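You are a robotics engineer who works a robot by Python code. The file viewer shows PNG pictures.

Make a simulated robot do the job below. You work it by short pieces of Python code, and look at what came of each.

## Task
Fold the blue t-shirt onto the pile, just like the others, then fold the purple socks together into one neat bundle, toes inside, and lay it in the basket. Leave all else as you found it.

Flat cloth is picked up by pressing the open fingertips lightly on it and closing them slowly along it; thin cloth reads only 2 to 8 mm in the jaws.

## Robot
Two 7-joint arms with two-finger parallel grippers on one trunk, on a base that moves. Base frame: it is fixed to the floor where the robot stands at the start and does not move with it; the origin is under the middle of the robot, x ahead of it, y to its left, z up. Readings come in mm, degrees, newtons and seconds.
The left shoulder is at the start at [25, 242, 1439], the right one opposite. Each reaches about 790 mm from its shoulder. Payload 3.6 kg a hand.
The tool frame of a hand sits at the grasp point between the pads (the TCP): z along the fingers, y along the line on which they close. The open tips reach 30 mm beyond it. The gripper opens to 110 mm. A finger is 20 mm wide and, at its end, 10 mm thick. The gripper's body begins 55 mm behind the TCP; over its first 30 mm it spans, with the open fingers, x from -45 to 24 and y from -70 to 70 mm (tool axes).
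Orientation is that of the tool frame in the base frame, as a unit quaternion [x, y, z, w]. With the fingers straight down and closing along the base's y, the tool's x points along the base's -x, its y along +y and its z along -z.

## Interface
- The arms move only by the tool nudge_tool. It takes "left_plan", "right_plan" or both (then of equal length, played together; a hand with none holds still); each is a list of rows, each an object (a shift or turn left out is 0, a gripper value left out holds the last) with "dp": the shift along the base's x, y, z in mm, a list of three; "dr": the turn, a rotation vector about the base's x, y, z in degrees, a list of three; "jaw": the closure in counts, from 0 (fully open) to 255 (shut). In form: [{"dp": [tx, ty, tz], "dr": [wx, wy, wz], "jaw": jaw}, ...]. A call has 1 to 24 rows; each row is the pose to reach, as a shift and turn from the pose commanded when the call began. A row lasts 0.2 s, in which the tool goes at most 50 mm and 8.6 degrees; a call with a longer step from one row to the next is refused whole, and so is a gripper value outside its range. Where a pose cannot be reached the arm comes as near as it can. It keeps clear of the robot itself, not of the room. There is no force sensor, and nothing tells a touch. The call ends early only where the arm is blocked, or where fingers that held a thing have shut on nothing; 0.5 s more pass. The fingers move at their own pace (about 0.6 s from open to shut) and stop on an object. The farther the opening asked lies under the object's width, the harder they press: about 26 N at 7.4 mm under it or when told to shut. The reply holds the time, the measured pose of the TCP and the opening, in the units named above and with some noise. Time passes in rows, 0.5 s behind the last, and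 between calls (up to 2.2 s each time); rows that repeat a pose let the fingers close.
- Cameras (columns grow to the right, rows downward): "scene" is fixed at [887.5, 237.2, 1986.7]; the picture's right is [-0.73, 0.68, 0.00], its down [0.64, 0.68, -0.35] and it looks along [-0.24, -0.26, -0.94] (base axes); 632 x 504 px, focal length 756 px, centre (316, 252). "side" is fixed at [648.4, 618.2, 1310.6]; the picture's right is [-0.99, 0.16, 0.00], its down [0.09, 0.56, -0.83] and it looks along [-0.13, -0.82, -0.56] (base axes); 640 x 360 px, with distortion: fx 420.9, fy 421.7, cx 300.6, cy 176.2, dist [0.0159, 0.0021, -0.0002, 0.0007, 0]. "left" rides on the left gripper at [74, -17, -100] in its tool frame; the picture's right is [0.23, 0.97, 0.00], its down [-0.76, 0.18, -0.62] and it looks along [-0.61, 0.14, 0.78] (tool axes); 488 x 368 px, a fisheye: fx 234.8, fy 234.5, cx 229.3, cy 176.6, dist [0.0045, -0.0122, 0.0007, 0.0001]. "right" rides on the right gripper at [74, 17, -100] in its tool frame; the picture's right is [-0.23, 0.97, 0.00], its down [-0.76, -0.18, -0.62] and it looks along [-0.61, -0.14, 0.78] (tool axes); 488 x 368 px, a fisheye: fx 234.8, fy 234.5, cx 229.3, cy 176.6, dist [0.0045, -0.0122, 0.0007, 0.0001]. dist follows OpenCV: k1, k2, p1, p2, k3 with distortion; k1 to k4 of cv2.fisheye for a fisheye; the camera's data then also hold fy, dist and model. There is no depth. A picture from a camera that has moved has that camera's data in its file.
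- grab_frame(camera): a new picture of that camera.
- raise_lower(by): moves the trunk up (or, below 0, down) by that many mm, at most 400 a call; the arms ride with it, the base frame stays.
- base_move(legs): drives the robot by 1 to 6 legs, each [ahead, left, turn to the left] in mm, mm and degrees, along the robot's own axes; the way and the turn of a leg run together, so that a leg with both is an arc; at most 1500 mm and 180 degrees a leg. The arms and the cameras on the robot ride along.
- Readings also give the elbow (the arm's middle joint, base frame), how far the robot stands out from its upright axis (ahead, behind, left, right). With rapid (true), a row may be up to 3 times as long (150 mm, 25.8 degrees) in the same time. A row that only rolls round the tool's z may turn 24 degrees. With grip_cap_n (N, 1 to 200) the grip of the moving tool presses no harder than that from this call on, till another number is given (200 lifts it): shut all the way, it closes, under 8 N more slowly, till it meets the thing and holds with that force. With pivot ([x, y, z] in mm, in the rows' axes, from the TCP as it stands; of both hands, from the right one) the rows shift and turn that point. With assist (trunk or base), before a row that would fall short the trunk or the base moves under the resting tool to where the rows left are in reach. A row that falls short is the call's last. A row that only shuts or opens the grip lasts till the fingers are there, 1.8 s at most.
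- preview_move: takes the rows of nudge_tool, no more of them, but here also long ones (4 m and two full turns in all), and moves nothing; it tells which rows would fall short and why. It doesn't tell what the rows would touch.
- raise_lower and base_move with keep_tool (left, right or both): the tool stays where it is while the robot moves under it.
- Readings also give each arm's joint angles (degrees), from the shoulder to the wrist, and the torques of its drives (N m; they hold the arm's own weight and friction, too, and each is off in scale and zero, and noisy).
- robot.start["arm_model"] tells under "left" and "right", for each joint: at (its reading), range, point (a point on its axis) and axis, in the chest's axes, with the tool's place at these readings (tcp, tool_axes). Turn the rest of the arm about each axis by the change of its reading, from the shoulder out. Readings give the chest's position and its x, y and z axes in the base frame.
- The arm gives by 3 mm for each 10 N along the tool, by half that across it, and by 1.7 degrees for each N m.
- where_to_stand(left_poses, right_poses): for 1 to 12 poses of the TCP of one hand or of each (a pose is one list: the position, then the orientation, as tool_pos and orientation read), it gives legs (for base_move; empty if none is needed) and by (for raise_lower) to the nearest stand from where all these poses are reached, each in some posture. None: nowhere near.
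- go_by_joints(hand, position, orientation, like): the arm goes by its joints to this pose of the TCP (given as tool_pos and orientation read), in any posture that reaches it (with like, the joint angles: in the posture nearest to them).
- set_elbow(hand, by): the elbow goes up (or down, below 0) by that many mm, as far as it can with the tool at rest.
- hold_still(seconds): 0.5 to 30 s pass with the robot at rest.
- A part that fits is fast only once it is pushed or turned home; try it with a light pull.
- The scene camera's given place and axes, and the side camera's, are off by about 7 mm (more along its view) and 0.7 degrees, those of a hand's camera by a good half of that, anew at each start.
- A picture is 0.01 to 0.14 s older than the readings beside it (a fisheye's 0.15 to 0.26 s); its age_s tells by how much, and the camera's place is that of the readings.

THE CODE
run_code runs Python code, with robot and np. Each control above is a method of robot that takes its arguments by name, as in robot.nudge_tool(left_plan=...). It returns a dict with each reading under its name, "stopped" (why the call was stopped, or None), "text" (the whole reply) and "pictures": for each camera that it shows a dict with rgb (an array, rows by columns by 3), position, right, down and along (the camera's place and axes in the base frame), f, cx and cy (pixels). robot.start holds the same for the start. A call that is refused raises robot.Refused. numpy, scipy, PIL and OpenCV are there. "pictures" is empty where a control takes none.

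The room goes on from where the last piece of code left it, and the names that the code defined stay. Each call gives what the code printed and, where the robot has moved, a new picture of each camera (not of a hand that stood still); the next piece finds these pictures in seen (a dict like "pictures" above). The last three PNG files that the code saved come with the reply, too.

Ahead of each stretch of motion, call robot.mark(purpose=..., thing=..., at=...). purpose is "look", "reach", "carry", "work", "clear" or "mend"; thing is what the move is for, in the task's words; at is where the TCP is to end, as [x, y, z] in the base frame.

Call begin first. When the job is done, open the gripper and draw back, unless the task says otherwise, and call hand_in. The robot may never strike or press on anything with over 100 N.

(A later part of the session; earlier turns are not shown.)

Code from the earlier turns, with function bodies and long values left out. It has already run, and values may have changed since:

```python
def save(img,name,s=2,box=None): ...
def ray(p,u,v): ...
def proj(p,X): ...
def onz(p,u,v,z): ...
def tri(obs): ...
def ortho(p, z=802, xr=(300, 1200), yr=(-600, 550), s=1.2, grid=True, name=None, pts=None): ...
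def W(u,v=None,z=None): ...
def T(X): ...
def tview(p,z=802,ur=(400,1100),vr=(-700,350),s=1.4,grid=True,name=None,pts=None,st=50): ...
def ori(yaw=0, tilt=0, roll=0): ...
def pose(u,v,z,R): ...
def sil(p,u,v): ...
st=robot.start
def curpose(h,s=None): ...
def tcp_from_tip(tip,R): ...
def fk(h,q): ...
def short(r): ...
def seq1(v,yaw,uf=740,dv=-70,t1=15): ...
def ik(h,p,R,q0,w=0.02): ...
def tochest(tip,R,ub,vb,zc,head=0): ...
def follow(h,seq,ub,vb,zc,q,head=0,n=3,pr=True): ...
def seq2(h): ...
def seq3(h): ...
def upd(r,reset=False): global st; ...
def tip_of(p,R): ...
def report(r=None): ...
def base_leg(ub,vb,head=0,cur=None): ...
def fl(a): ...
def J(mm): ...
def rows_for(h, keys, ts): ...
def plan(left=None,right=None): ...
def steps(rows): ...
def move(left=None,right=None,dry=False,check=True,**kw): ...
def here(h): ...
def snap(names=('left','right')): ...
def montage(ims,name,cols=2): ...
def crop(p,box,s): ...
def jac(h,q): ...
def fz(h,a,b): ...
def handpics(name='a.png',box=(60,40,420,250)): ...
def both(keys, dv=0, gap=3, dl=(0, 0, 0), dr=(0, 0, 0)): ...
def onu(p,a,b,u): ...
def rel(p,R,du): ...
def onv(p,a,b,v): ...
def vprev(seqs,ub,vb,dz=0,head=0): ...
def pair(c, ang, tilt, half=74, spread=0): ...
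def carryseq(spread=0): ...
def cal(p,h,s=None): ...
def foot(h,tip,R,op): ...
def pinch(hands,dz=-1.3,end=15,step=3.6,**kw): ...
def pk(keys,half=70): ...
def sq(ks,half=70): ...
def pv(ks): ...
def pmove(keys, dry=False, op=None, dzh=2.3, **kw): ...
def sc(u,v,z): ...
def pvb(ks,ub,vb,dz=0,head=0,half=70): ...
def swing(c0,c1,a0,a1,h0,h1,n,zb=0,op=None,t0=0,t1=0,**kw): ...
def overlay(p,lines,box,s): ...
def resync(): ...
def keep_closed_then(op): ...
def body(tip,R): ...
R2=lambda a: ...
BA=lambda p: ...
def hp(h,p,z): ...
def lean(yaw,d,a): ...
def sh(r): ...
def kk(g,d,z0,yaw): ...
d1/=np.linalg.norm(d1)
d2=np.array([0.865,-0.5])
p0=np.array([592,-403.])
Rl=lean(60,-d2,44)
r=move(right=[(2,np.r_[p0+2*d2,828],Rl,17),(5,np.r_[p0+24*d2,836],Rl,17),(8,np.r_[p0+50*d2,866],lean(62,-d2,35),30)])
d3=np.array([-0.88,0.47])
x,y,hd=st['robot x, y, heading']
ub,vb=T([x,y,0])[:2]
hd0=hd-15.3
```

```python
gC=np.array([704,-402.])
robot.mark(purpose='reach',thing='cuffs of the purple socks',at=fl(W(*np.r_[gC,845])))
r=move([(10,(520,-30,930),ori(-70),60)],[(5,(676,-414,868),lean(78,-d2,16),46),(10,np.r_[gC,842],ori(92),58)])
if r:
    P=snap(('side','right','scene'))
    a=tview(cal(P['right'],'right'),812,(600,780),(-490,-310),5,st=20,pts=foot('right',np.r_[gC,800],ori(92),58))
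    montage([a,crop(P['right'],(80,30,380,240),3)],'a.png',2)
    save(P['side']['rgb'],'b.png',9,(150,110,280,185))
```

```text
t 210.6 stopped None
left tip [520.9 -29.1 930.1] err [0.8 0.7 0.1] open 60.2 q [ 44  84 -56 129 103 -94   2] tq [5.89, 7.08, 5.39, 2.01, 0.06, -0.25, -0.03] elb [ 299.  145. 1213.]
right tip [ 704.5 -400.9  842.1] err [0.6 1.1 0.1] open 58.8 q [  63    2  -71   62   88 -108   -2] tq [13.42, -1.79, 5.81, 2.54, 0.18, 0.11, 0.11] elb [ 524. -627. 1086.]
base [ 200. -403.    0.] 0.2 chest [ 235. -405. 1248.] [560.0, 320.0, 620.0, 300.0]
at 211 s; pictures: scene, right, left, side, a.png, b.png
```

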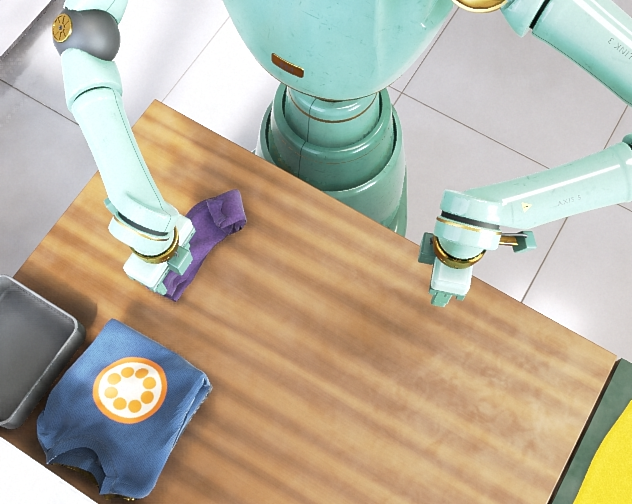

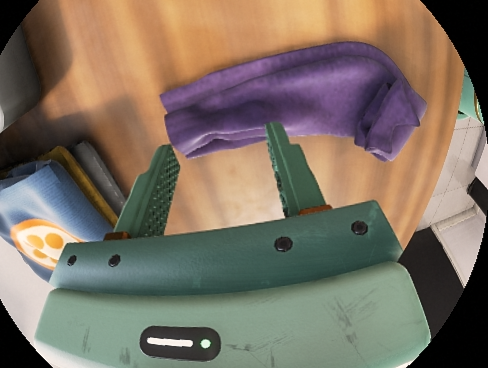

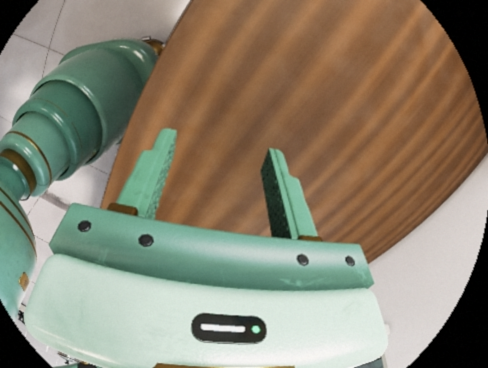

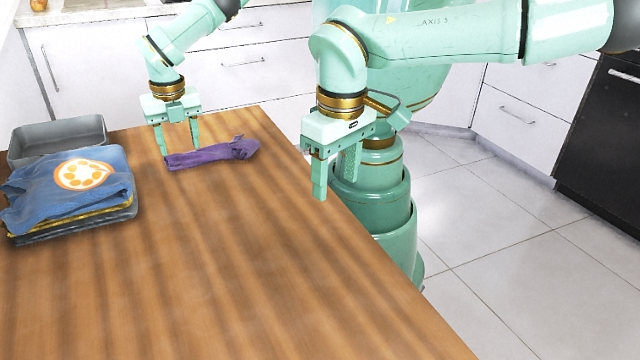

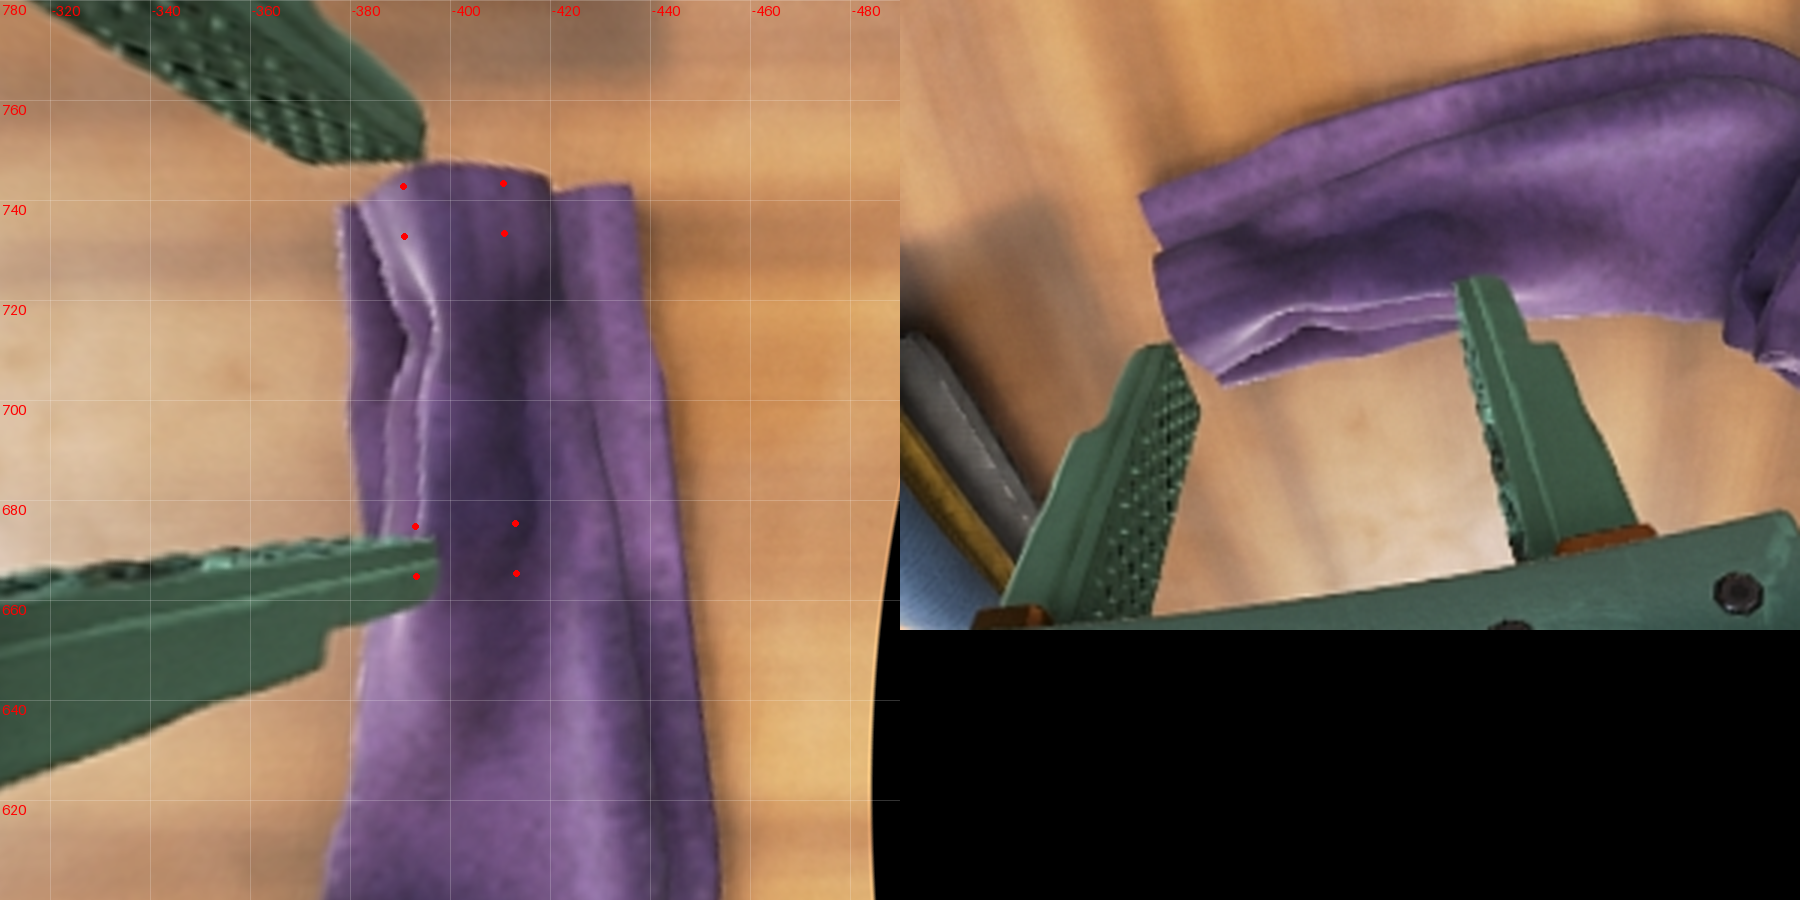

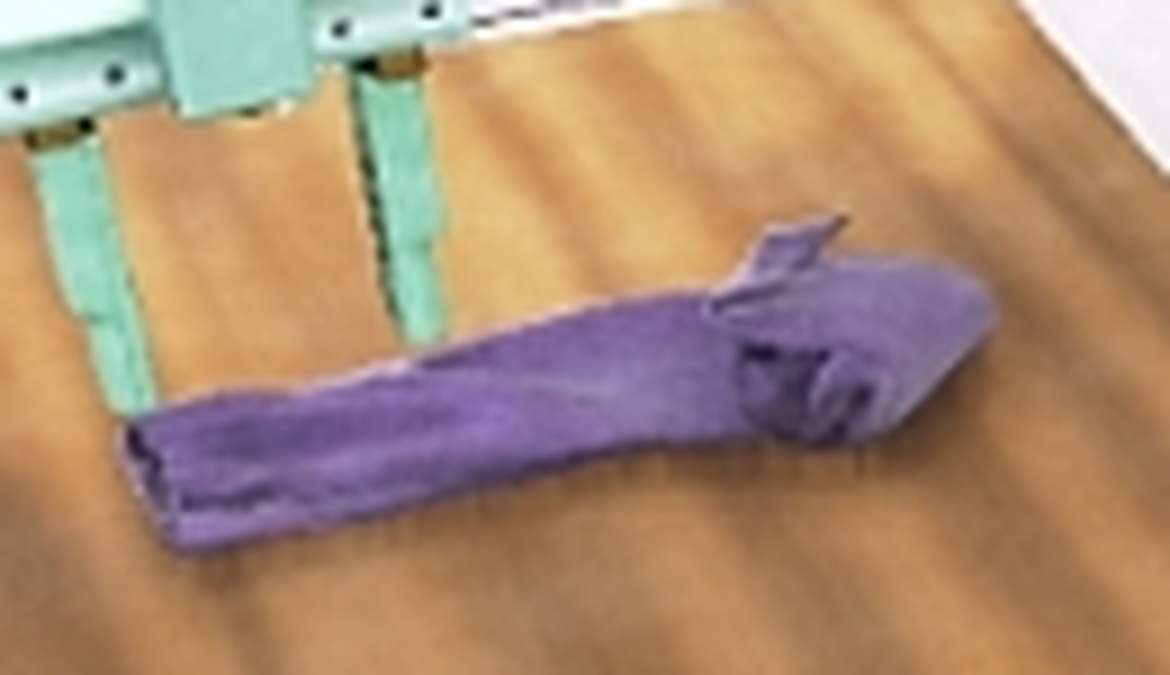

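```python
s0=dict(st)
gC=np.array([702.5,-406.])
r=move(right=[(5,np.r_[gC,808],ori(92),58)])
print(fz('right',s0,st))
P=snap(('side','right'))
montage([crop(P['right'],(80,40,380,250),3.5),crop(P['side'],(150,110,280,185),8)],'a.png',1)
```

```text
t 212.2 stopped None
left tip [520.8 -29.2 930.1] err [0.7 0.7 0.1] open 60.2 q [ 44  84 -56 129 103 -94   2] tq [5.36, 7.23, 5.41, 1.93, 0.02, -0.18, -0.04] elb [ 299.  145. 1213.]
right tip [ 702.8 -404.5  809.7] err [0.1 1.4 1.7] open 57.7 q [  61    1  -72   59   83 -102   -6] tq [11.2, -1.74, 4.72, 2.57, 0.19, 0.06, 0.17] elb [ 516. -623. 1074.]
base [ 200. -403.    0.] 0.2 chest [ 235. -405. 1248.] [560.0, 320.0, 620.0, 300.0]
4.1
at 212 s; pictures: scene, right, side, a.png
```

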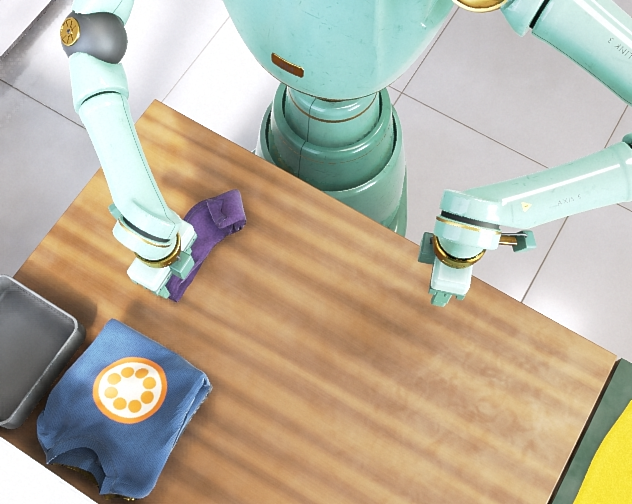

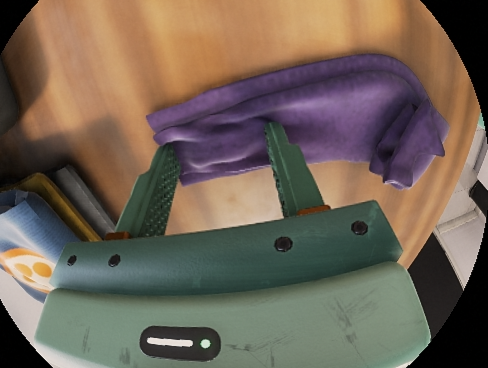

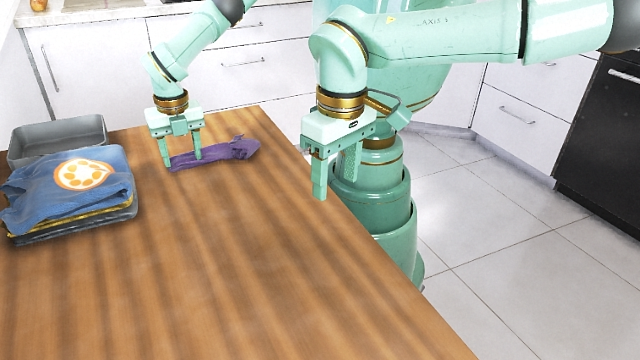

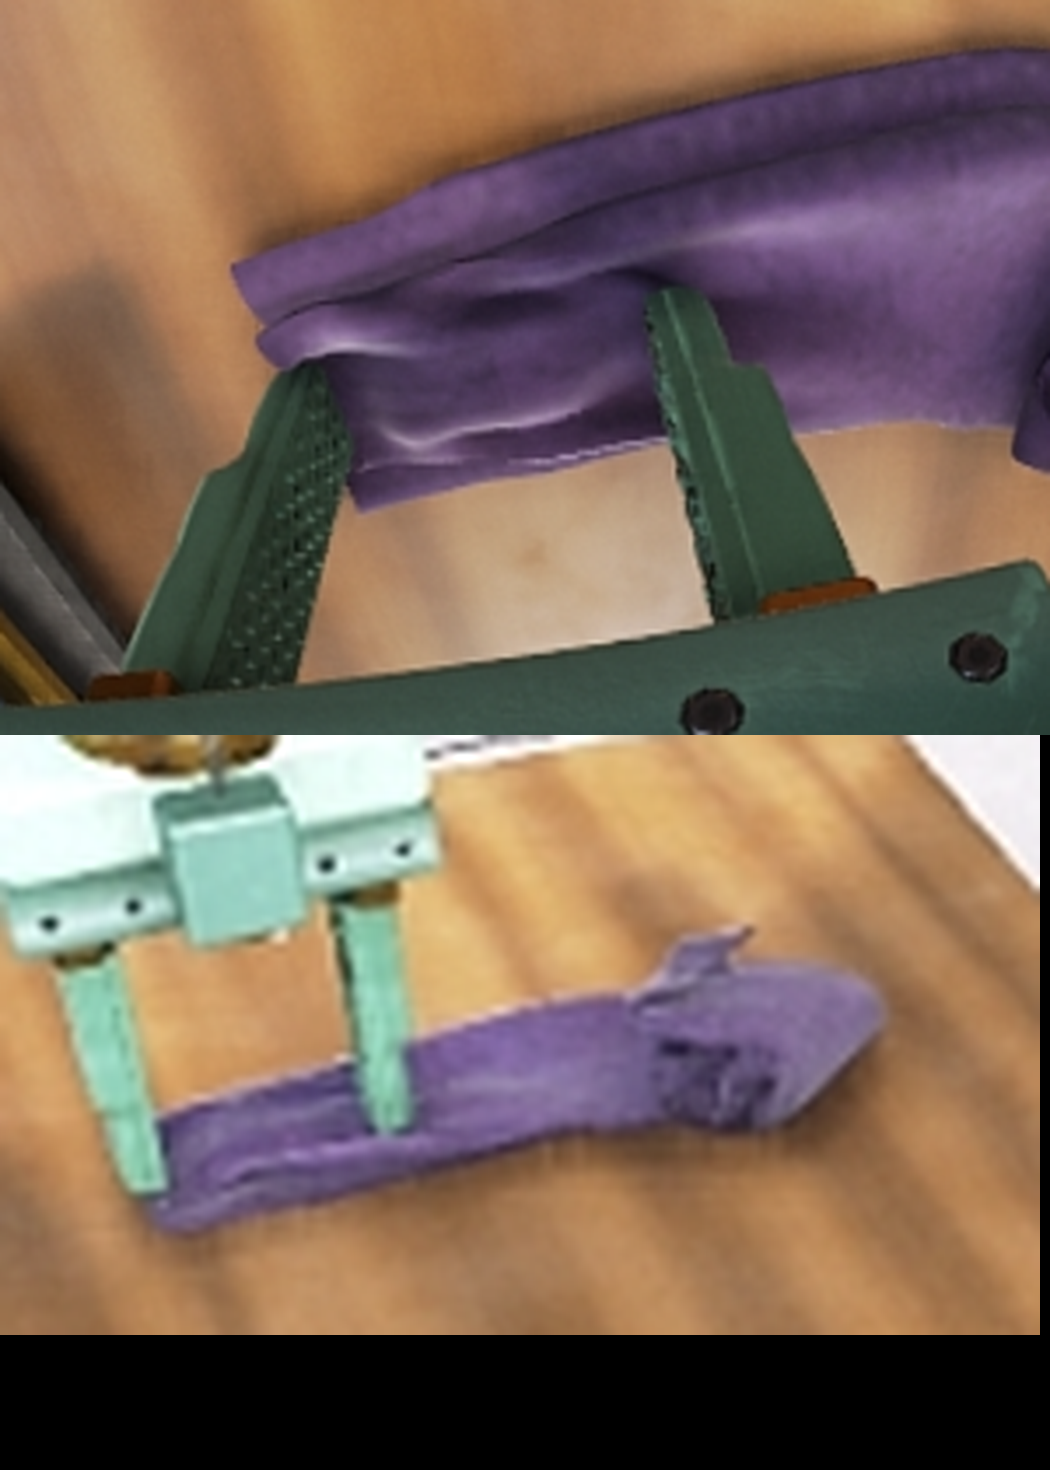

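```python
r=pinch(['right'],dz=-1.8,end=18)
P=snap(('side','right','scene'))
montage([crop(P['right'],(80,40,380,250),3.5),crop(P['side'],(150,110,280,185),8)],'a.png',1)
tview(P['scene'],818,(480,780),(-520,-320),4,st=20,name='b.png')
```

```text
t 218.0 stopped None
left tip [520.8 -29.2 930.2] err [0.7 0.7 0.2] open 60.2 q [ 44  84 -56 129 103 -94   2] tq [5.42, 7.68, 5.4, 1.93, 0.03, -0.16, -0.04] elb [ 299.  145. 1213.]
right tip [ 703.5 -404.   809. ] err [0.8 2.  2.8] open 7.8 q [  61    1  -72   58   83 -102   -7] tq [9.88, -1.53, 4.0, 2.56, 0.37, 0.05, 0.12] elb [ 516. -621. 1074.]
base [ 200. -403.    0.] 0.2 chest [ 235. -405. 1248.] [560.0, 320.0, 620.0, 300.0]
at 218 s; pictures: scene, right, side, a.png, b.png
```

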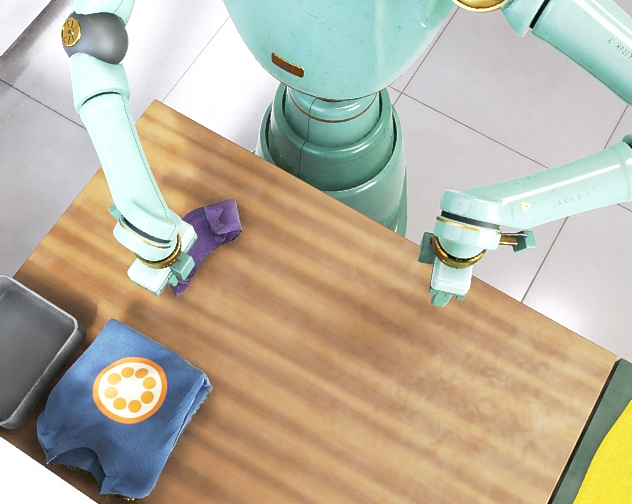

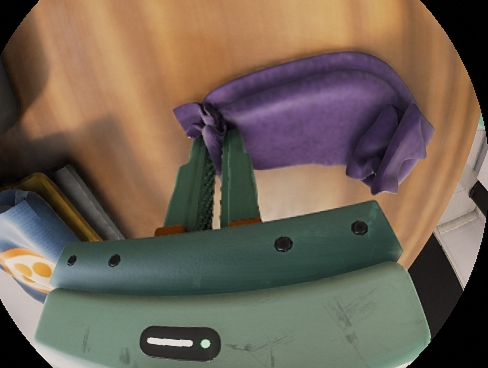

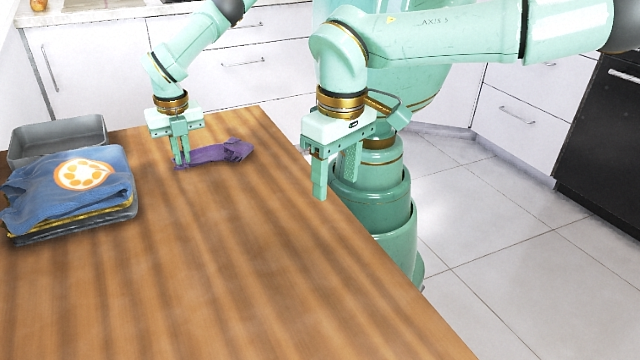

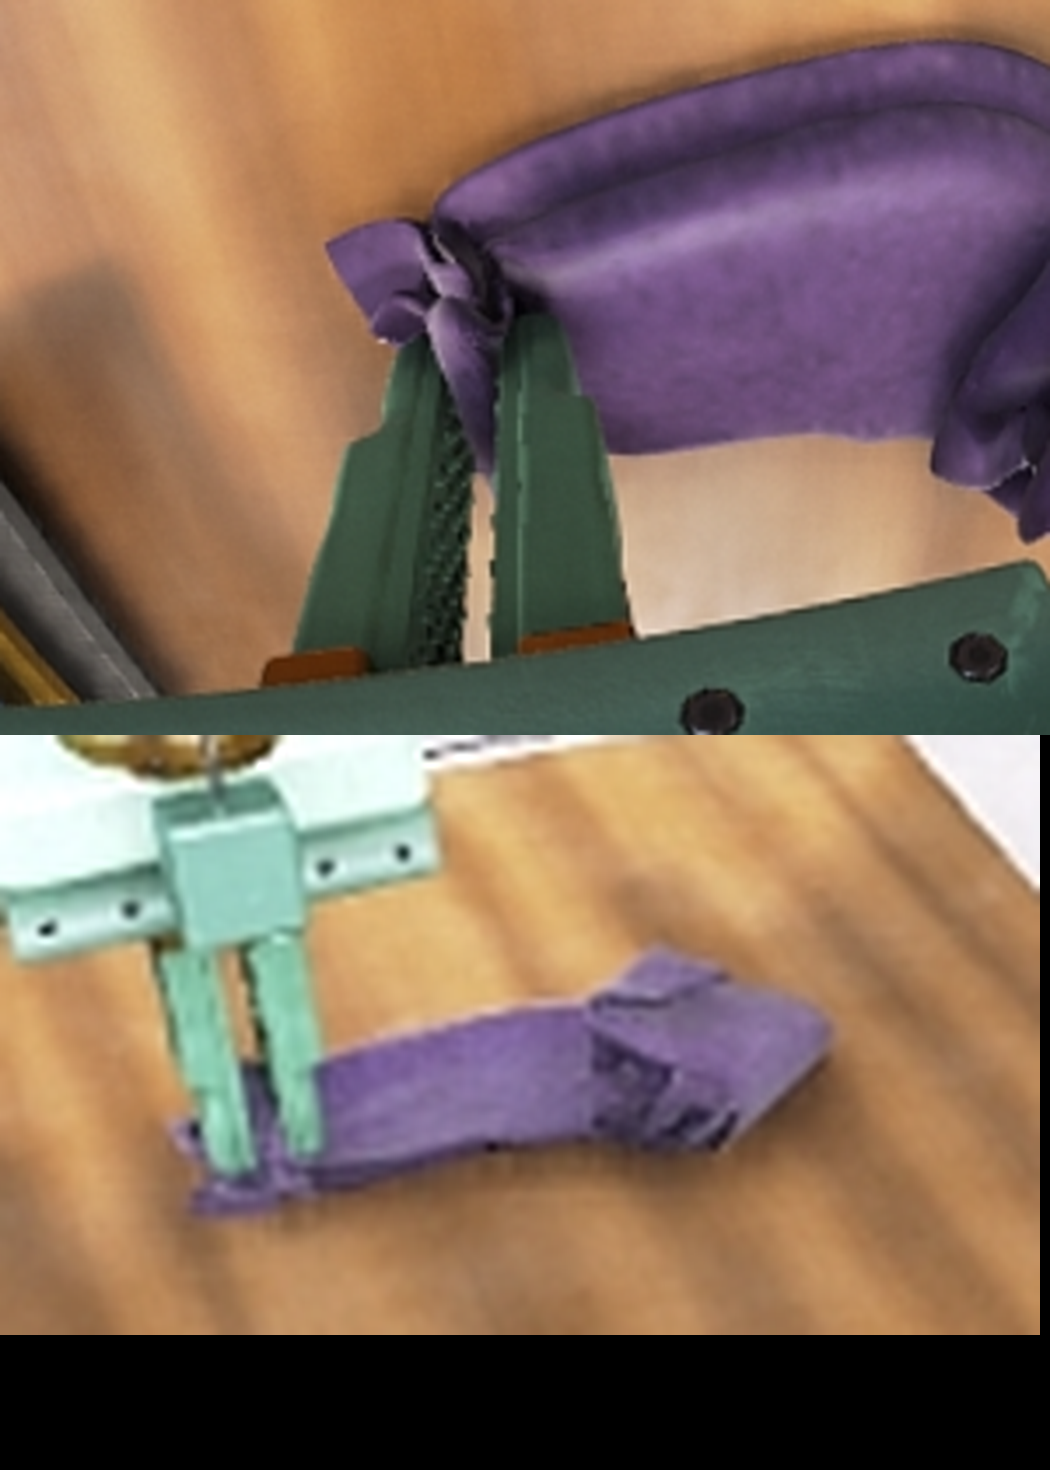

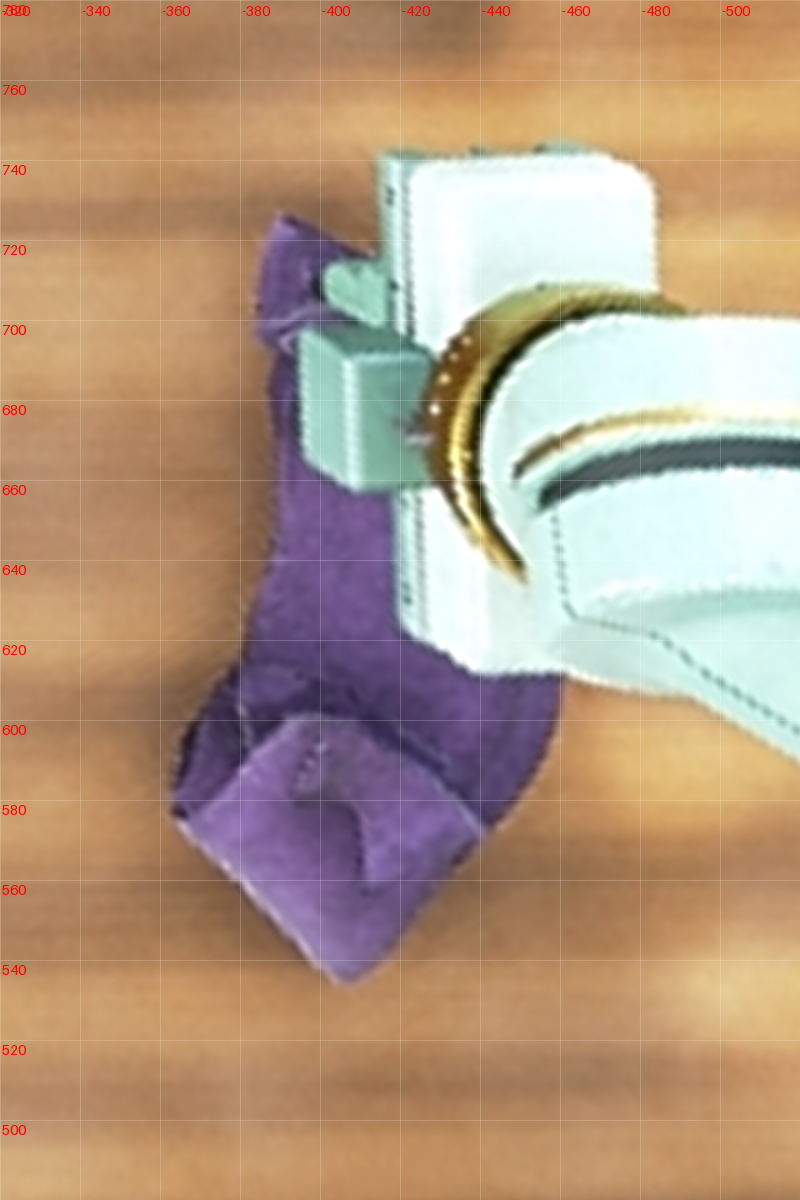

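```python
d3=np.array([-0.83,0.56])
robot.mark(purpose='work',thing='fold the cuffs of the purple socks over the toes',at=fl(W(556,-370,865)))
r=move(right=[(3,(692,-406,842),lean(90,-d3,4)),(7,(655,-404,880),lean(82,-d3,12))])
if r:
    P=snap(('side','right','scene'))
    montage([crop(P['right'],(80,40,380,250),3.5),crop(P['side'],(150,100,280,185),8)],'a.png',1)
```

```text
t 219.8 stopped None
left tip [520.6 -29.3 929.7] err [ 0.6  0.6 -0.3] open 60.2 q [ 44  84 -56 129 103 -94   2] tq [5.56, 7.14, 5.65, 2.19, 0.01, -0.18, -0.04] elb [ 299.  145. 1213.]
right tip [ 655.2 -403.3  879.8] err [ 0.3  0.6 -0.1] open 7.6 q [  64    7  -79   87   89 -122   35] tq [12.36, -2.63, 6.85, 2.65, 0.08, -0.1, 0.18] elb [ 526. -653. 1088.]
base [ 200. -403.    0.] 0.2 chest [ 235. -405. 1248.] [500.0, 320.0, 620.0, 310.0]
at 220 s; pictures: scene, right, side, a.png
```

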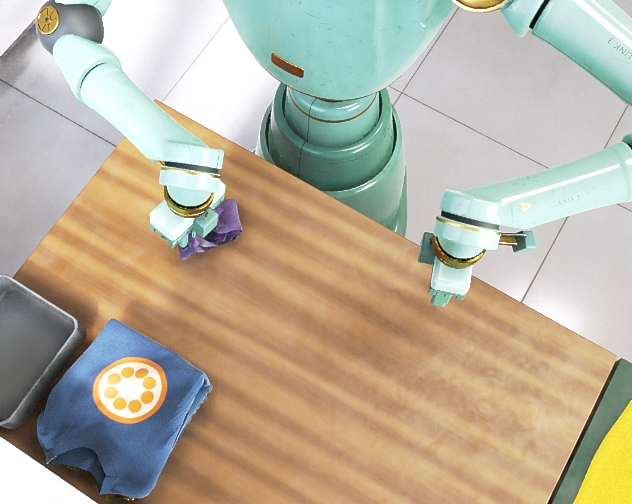

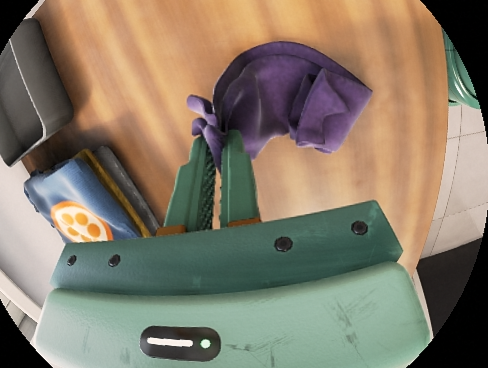

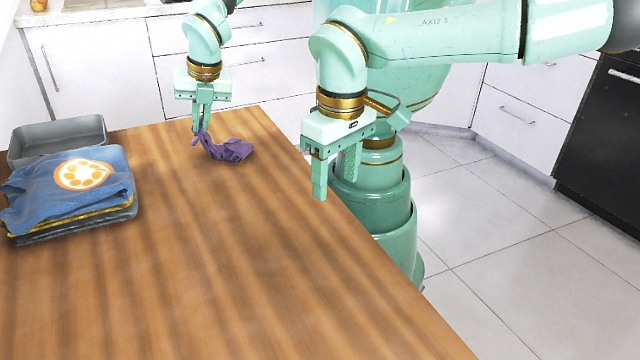

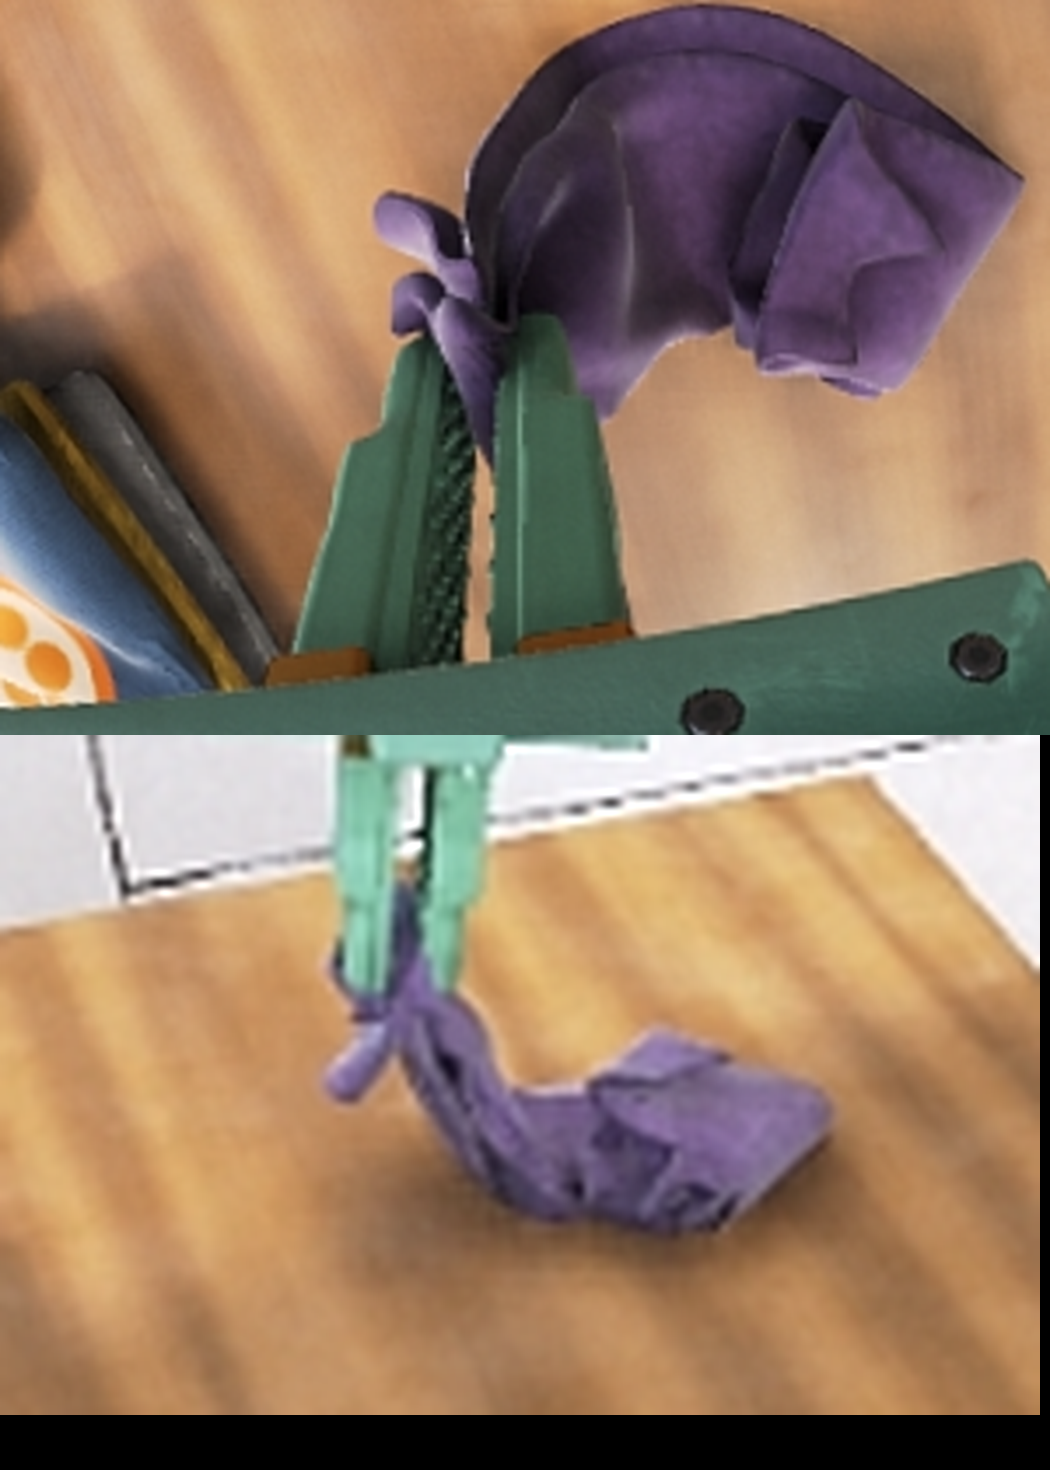

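```python
r=move(right=[(4,(610,-397,888),lean(70,-d3,22)),(9,(562,-372,856),lean(56,-d3,33))])
if r:
    P=snap(('side','right','scene'))
    montage([crop(P['right'],(60,10,360,220),3.5),crop(P['side'],(170,100,300,185),8)],'a.png',1)
    tview(P['scene'],822,(480,700),(-500,-300),4,st=20,name='b.png')
```

```text
t 222.0 stopped None
left tip [520.6 -29.5 929.8] err [ 0.5  0.4 -0.2] open 60.2 q [ 44  84 -56 129 103 -94   2] tq [5.16, 7.72, 5.3, 2.15, 0.02, -0.13, -0.03] elb [ 299.  145. 1214.]
right tip [ 562.5 -371.6  855.7] err [ 0.4  0.4 -0.3] open 7.3 q [  64   -5 -102   95   91 -142  101] tq [9.35, -4.14, 6.76, 2.73, -0.18, -0.44, 0.18] elb [ 513. -588. 1079.]
base [ 200. -403.    0.] 0.2 chest [ 235. -405. 1248.] [390.0, 320.0, 620.0, 300.0]
at 222 s; pictures: scene, right, side, a.png, b.png
```

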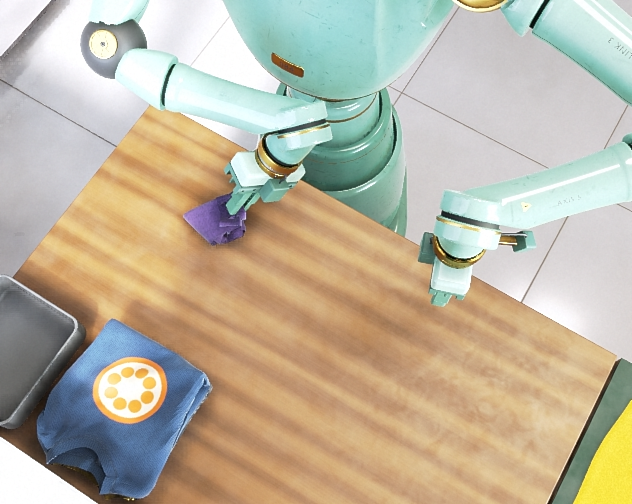

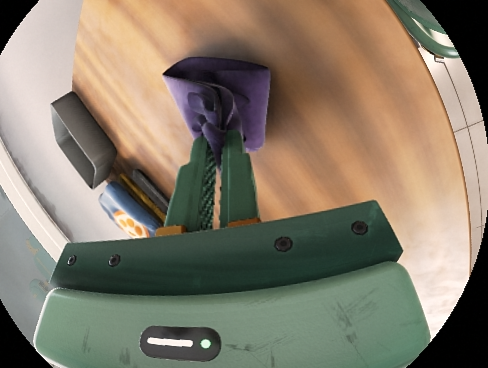

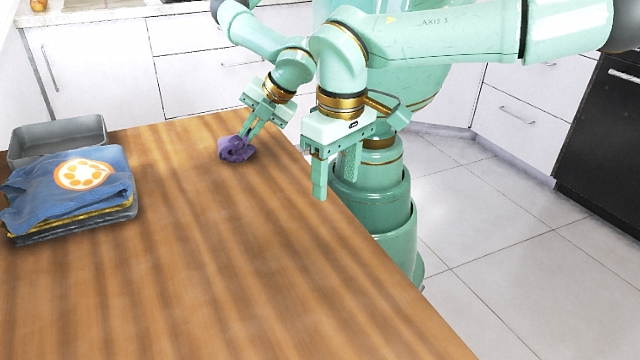

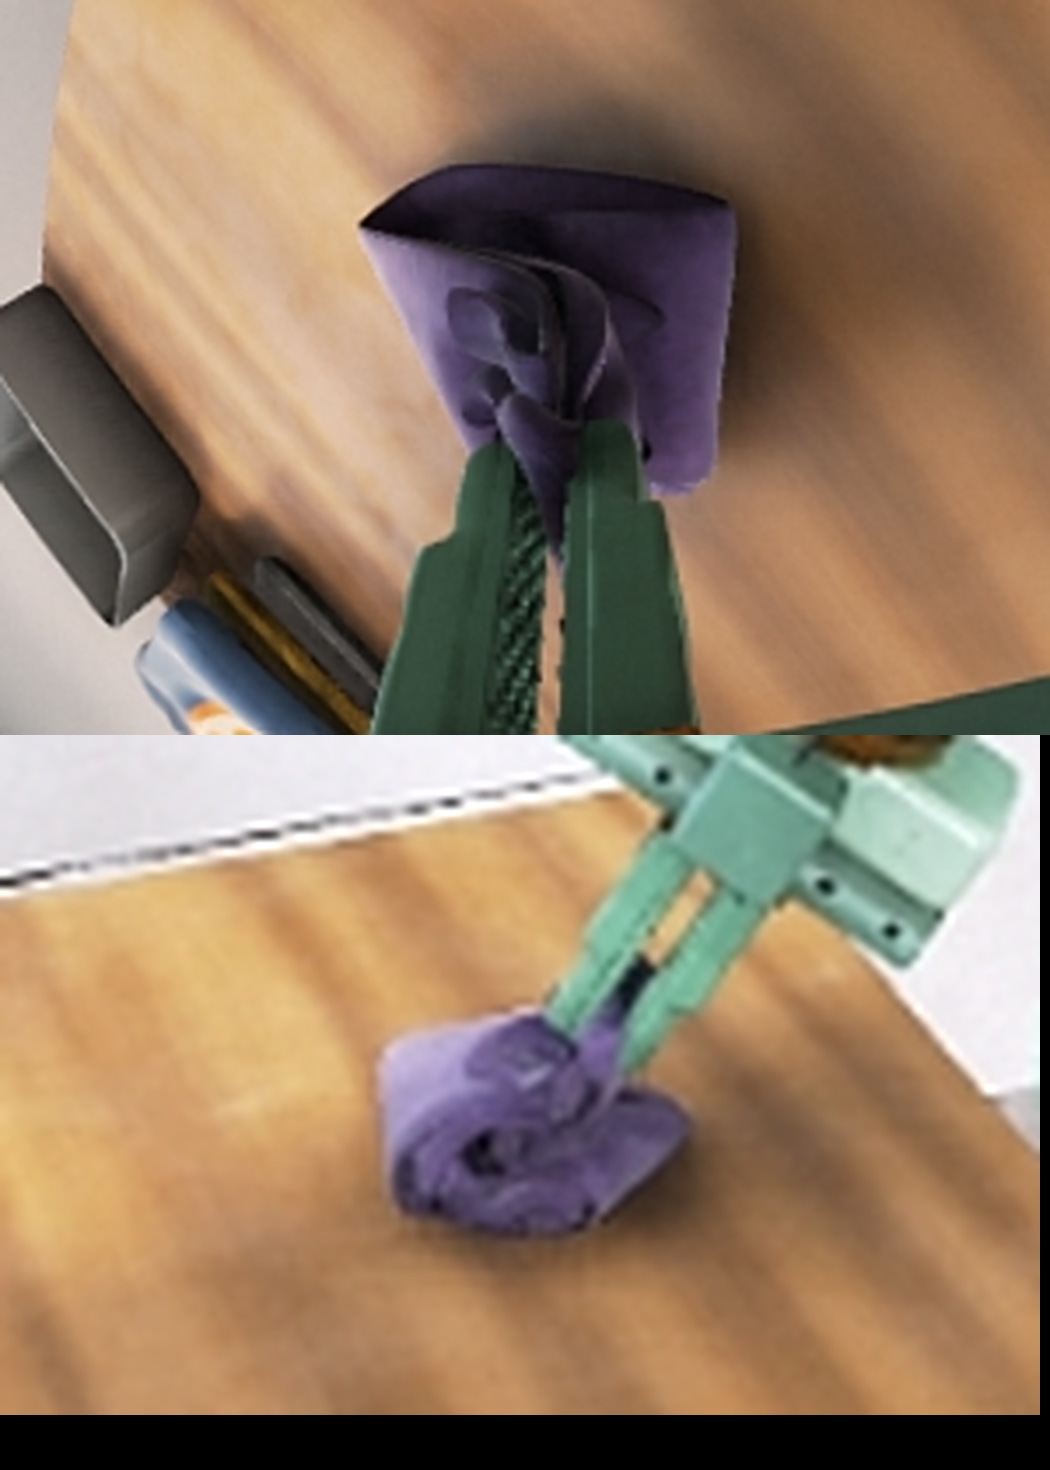

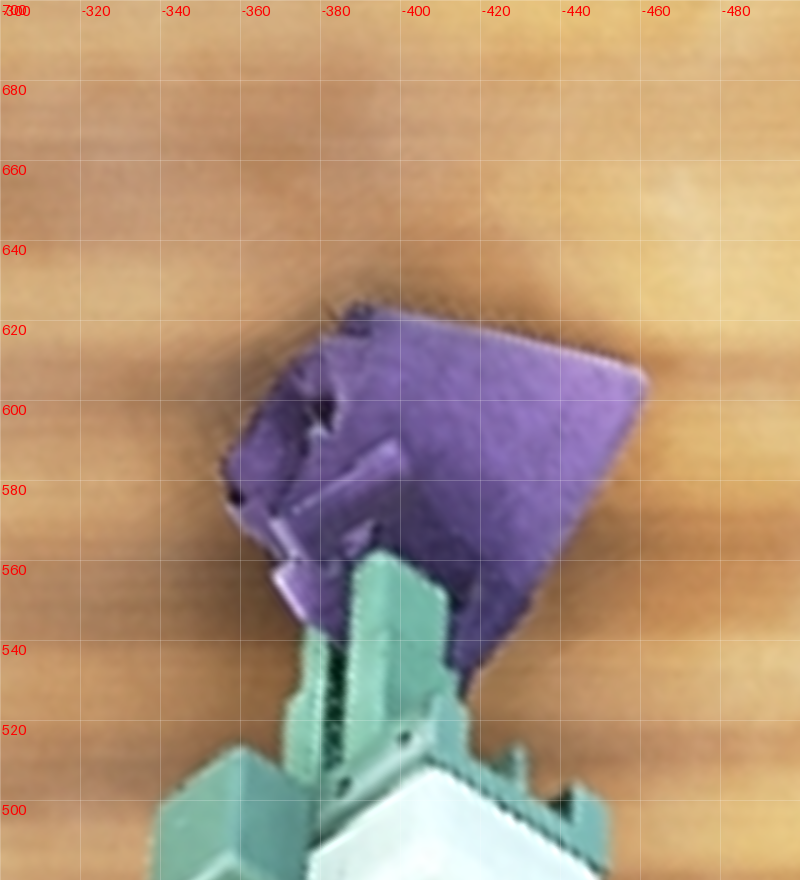

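```python
p0=np.array([563,-373.]); Rl=lean(56,-d3,35)
r=move(right=[(3,np.r_[p0,841],Rl,0)])
if r:
    robot.mark(purpose='clear',thing='cuffs of the purple socks',at=fl(W(*np.r_[p0+40*d3,880])))
    r=move(right=[(2,np.r_[p0+2*d3,839],Rl,22),(5,np.r_[p0+26*d3,849],Rl,22),(8,np.r_[p0+40*d3,882],lean(62,-d3,24),34)])
if r:
    P=snap(('side','right','scene'))
    montage([crop(P['right'],(60,10,360,220),3.5),crop(P['side'],(170,100,300,185),8)],'a.png',1)
    tview(P['scene'],822,(480,700),(-500,-300),4,st=20,name='b.png')
```

```text
t 222.9 stopped None
left tip [520.5 -29.3 929.7] err [ 0.5  0.6 -0.3] open 60.2 q [ 44  84 -56 129 103 -94   2] tq [5.21, 7.64, 5.48, 2.01, 0.03, -0.18, -0.07] elb [ 299.  145. 1214.]
right tip [ 563.4 -371.9  840.7] err [ 0.5  1.  -0.2] open 7.3 q [  62   -6 -103   92   87 -140  100] tq [8.74, -3.3, 6.64, 2.48, -0.24, -0.34, 0.05] elb [ 507. -583. 1071.]
base [ 200. -403.    0.] 0.2 chest [ 235. -405. 1248.] [380.0, 320.0, 620.0, 300.0]
t 225.0 stopped None
left tip [520.5 -29.3 929.6] err [ 0.5  0.6 -0.4] open 60.2 q [ 44  84 -56 129 103 -94   2] tq [5.41, 7.5, 5.36, 2.05, 0.07, -0.22, -0.02] elb [ 299.  145. 1214.]
right tip [ 530.6 -349.9  882.2] err [0.7 0.7 0.2] open 34.4 q [  69   -7 -100  100  100 -138   97] tq [8.58, -4.08, 6.67, 1.53, -0.05, -0.37, 0.17] elb [ 526. -580. 1104.]
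base [ 200. -403.    0.] 0.2 chest [ 235. -404. 1248.] [400.0, 320.0, 620.0, 300.0]
at 225 s; pictures: scene, right, side, a.png, b.png
```

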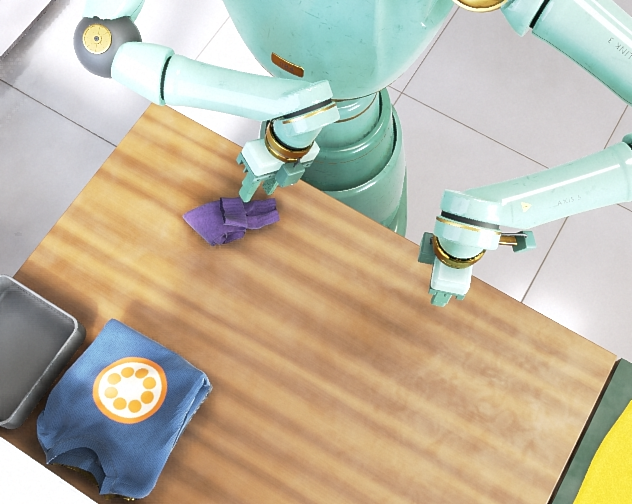

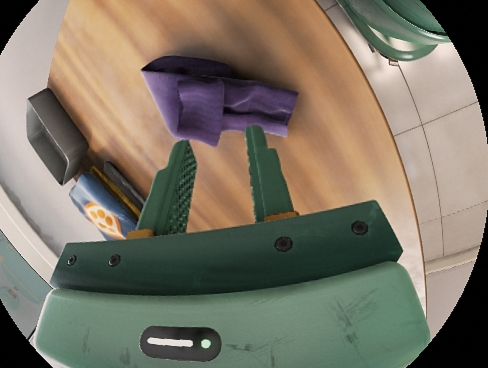

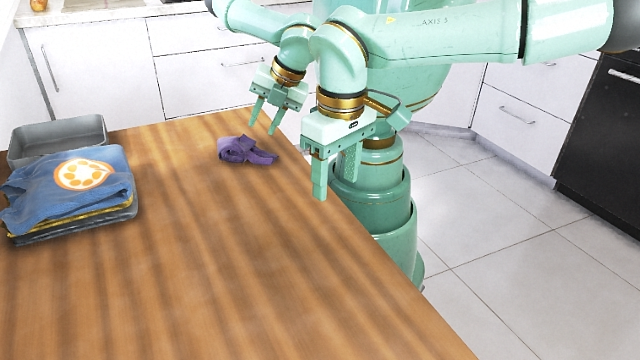

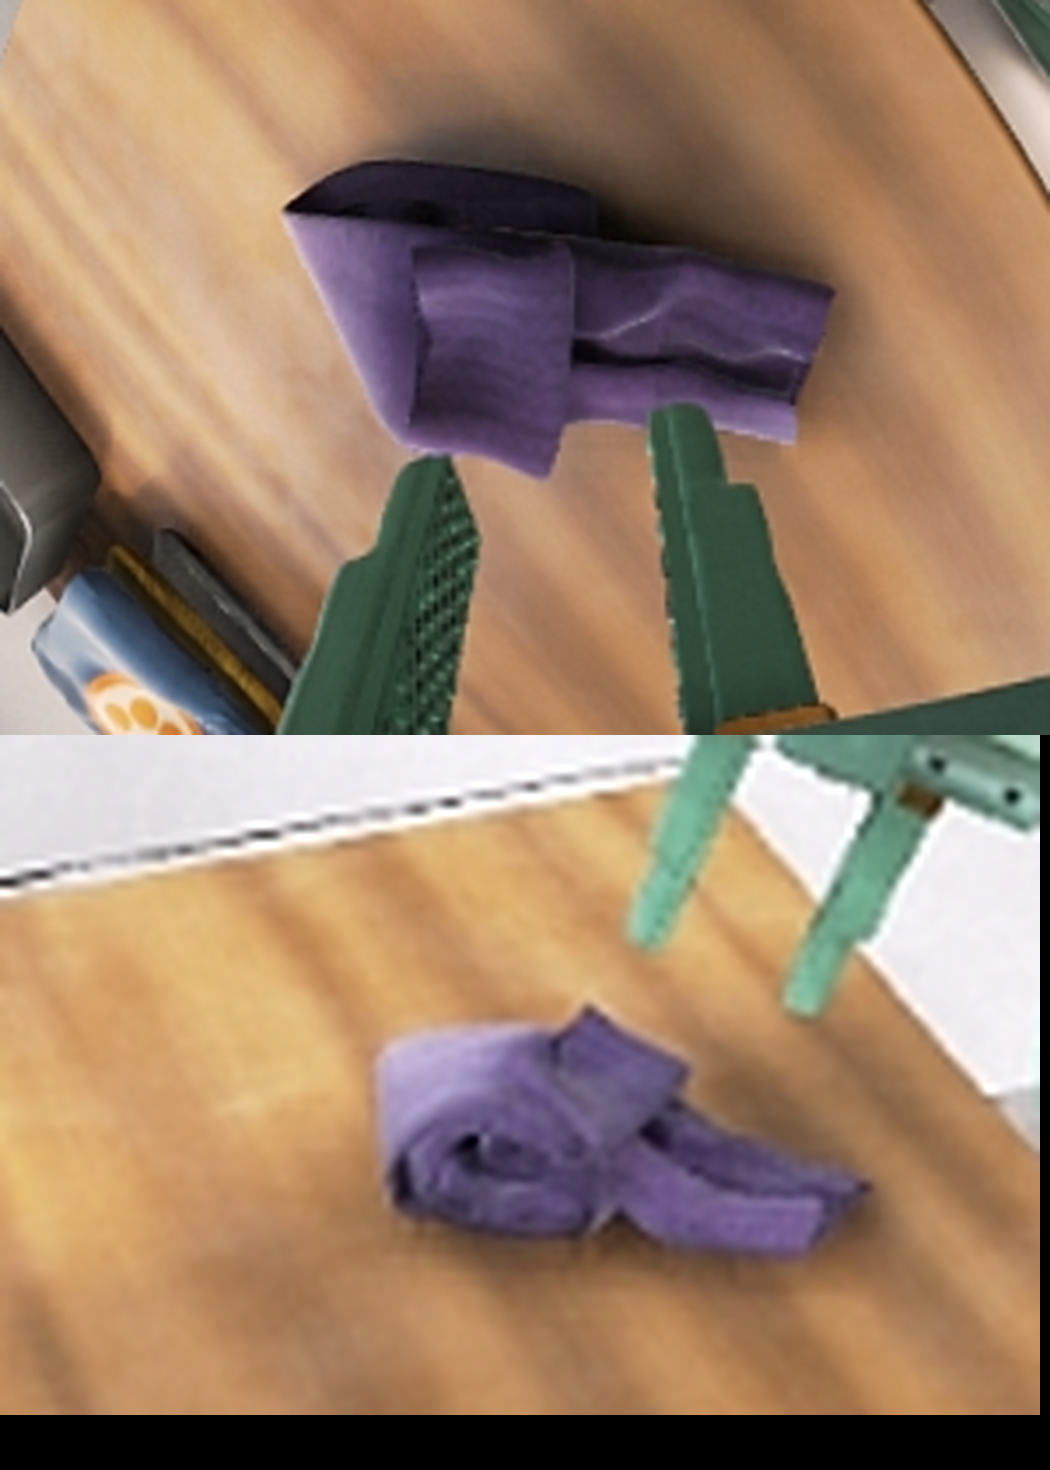

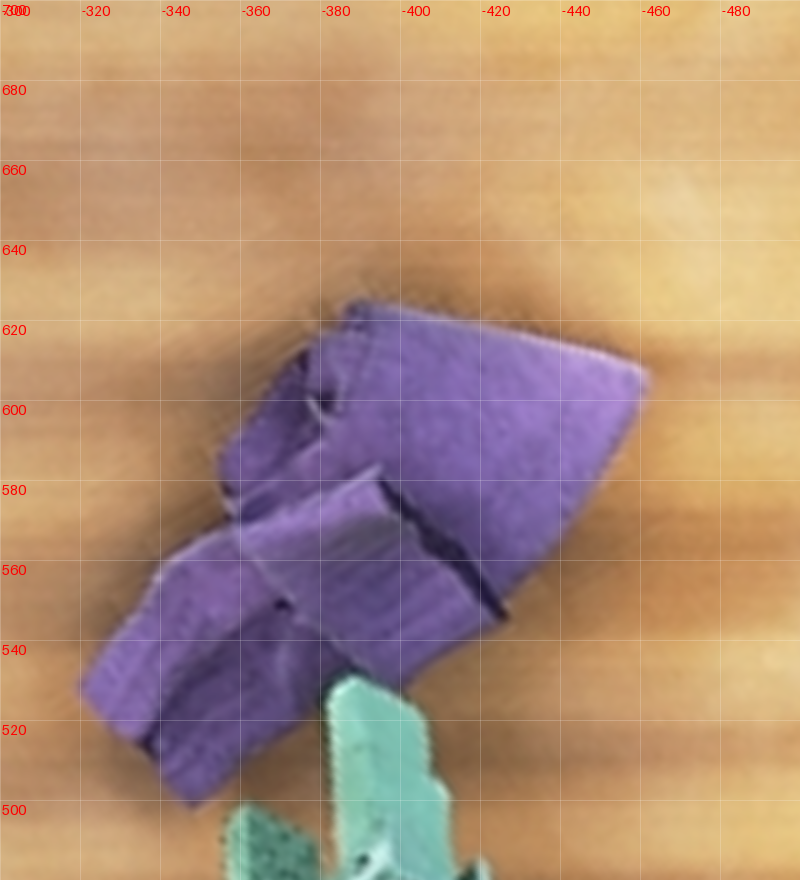

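```python
P=snap(('side','right','scene')); report()
a=tview(P['scene'],812,(480,660),(-480,-300),5,st=20)
b=tview(cal(P['right'],'right'),815,(480,660),(-480,-300),5,st=20)
montage([a,b],'a.png',2)
a=tview(P['scene'],868,(800,1060),(-660,-420),3.4,st=20); b=tview(P['scene'],804,(800,1060),(-660,-420),3.4,st=20)
montage([a,b],'b.png',2)
save(P['side']['rgb'],'c.png',12,(200,115,300,180))
```

```text
t 225.0 stopped None
left tip [520.5 -29.3 929.6] err [ 0.5  0.6 -0.4] open 60.2 q [ 44  84 -56 129 103 -94   2] tq [5.41, 7.5, 5.36, 2.05, 0.07, -0.22, -0.02] elb [ 299.  145. 1214.]
right tip [ 530.6 -349.9  882.2] err [0.7 0.7 0.2] open 34.4 q [  69   -7 -100  100  100 -138   97] tq [8.58, -4.08, 6.67, 1.53, -0.05, -0.37, 0.17] elb [ 526. -580. 1104.]
base [ 200. -403.    0.] 0.2 chest [ 235. -404. 1248.] [400.0, 320.0, 620.0, 300.0]
at 225 s; pictures: a.png, b.png, c.png
```

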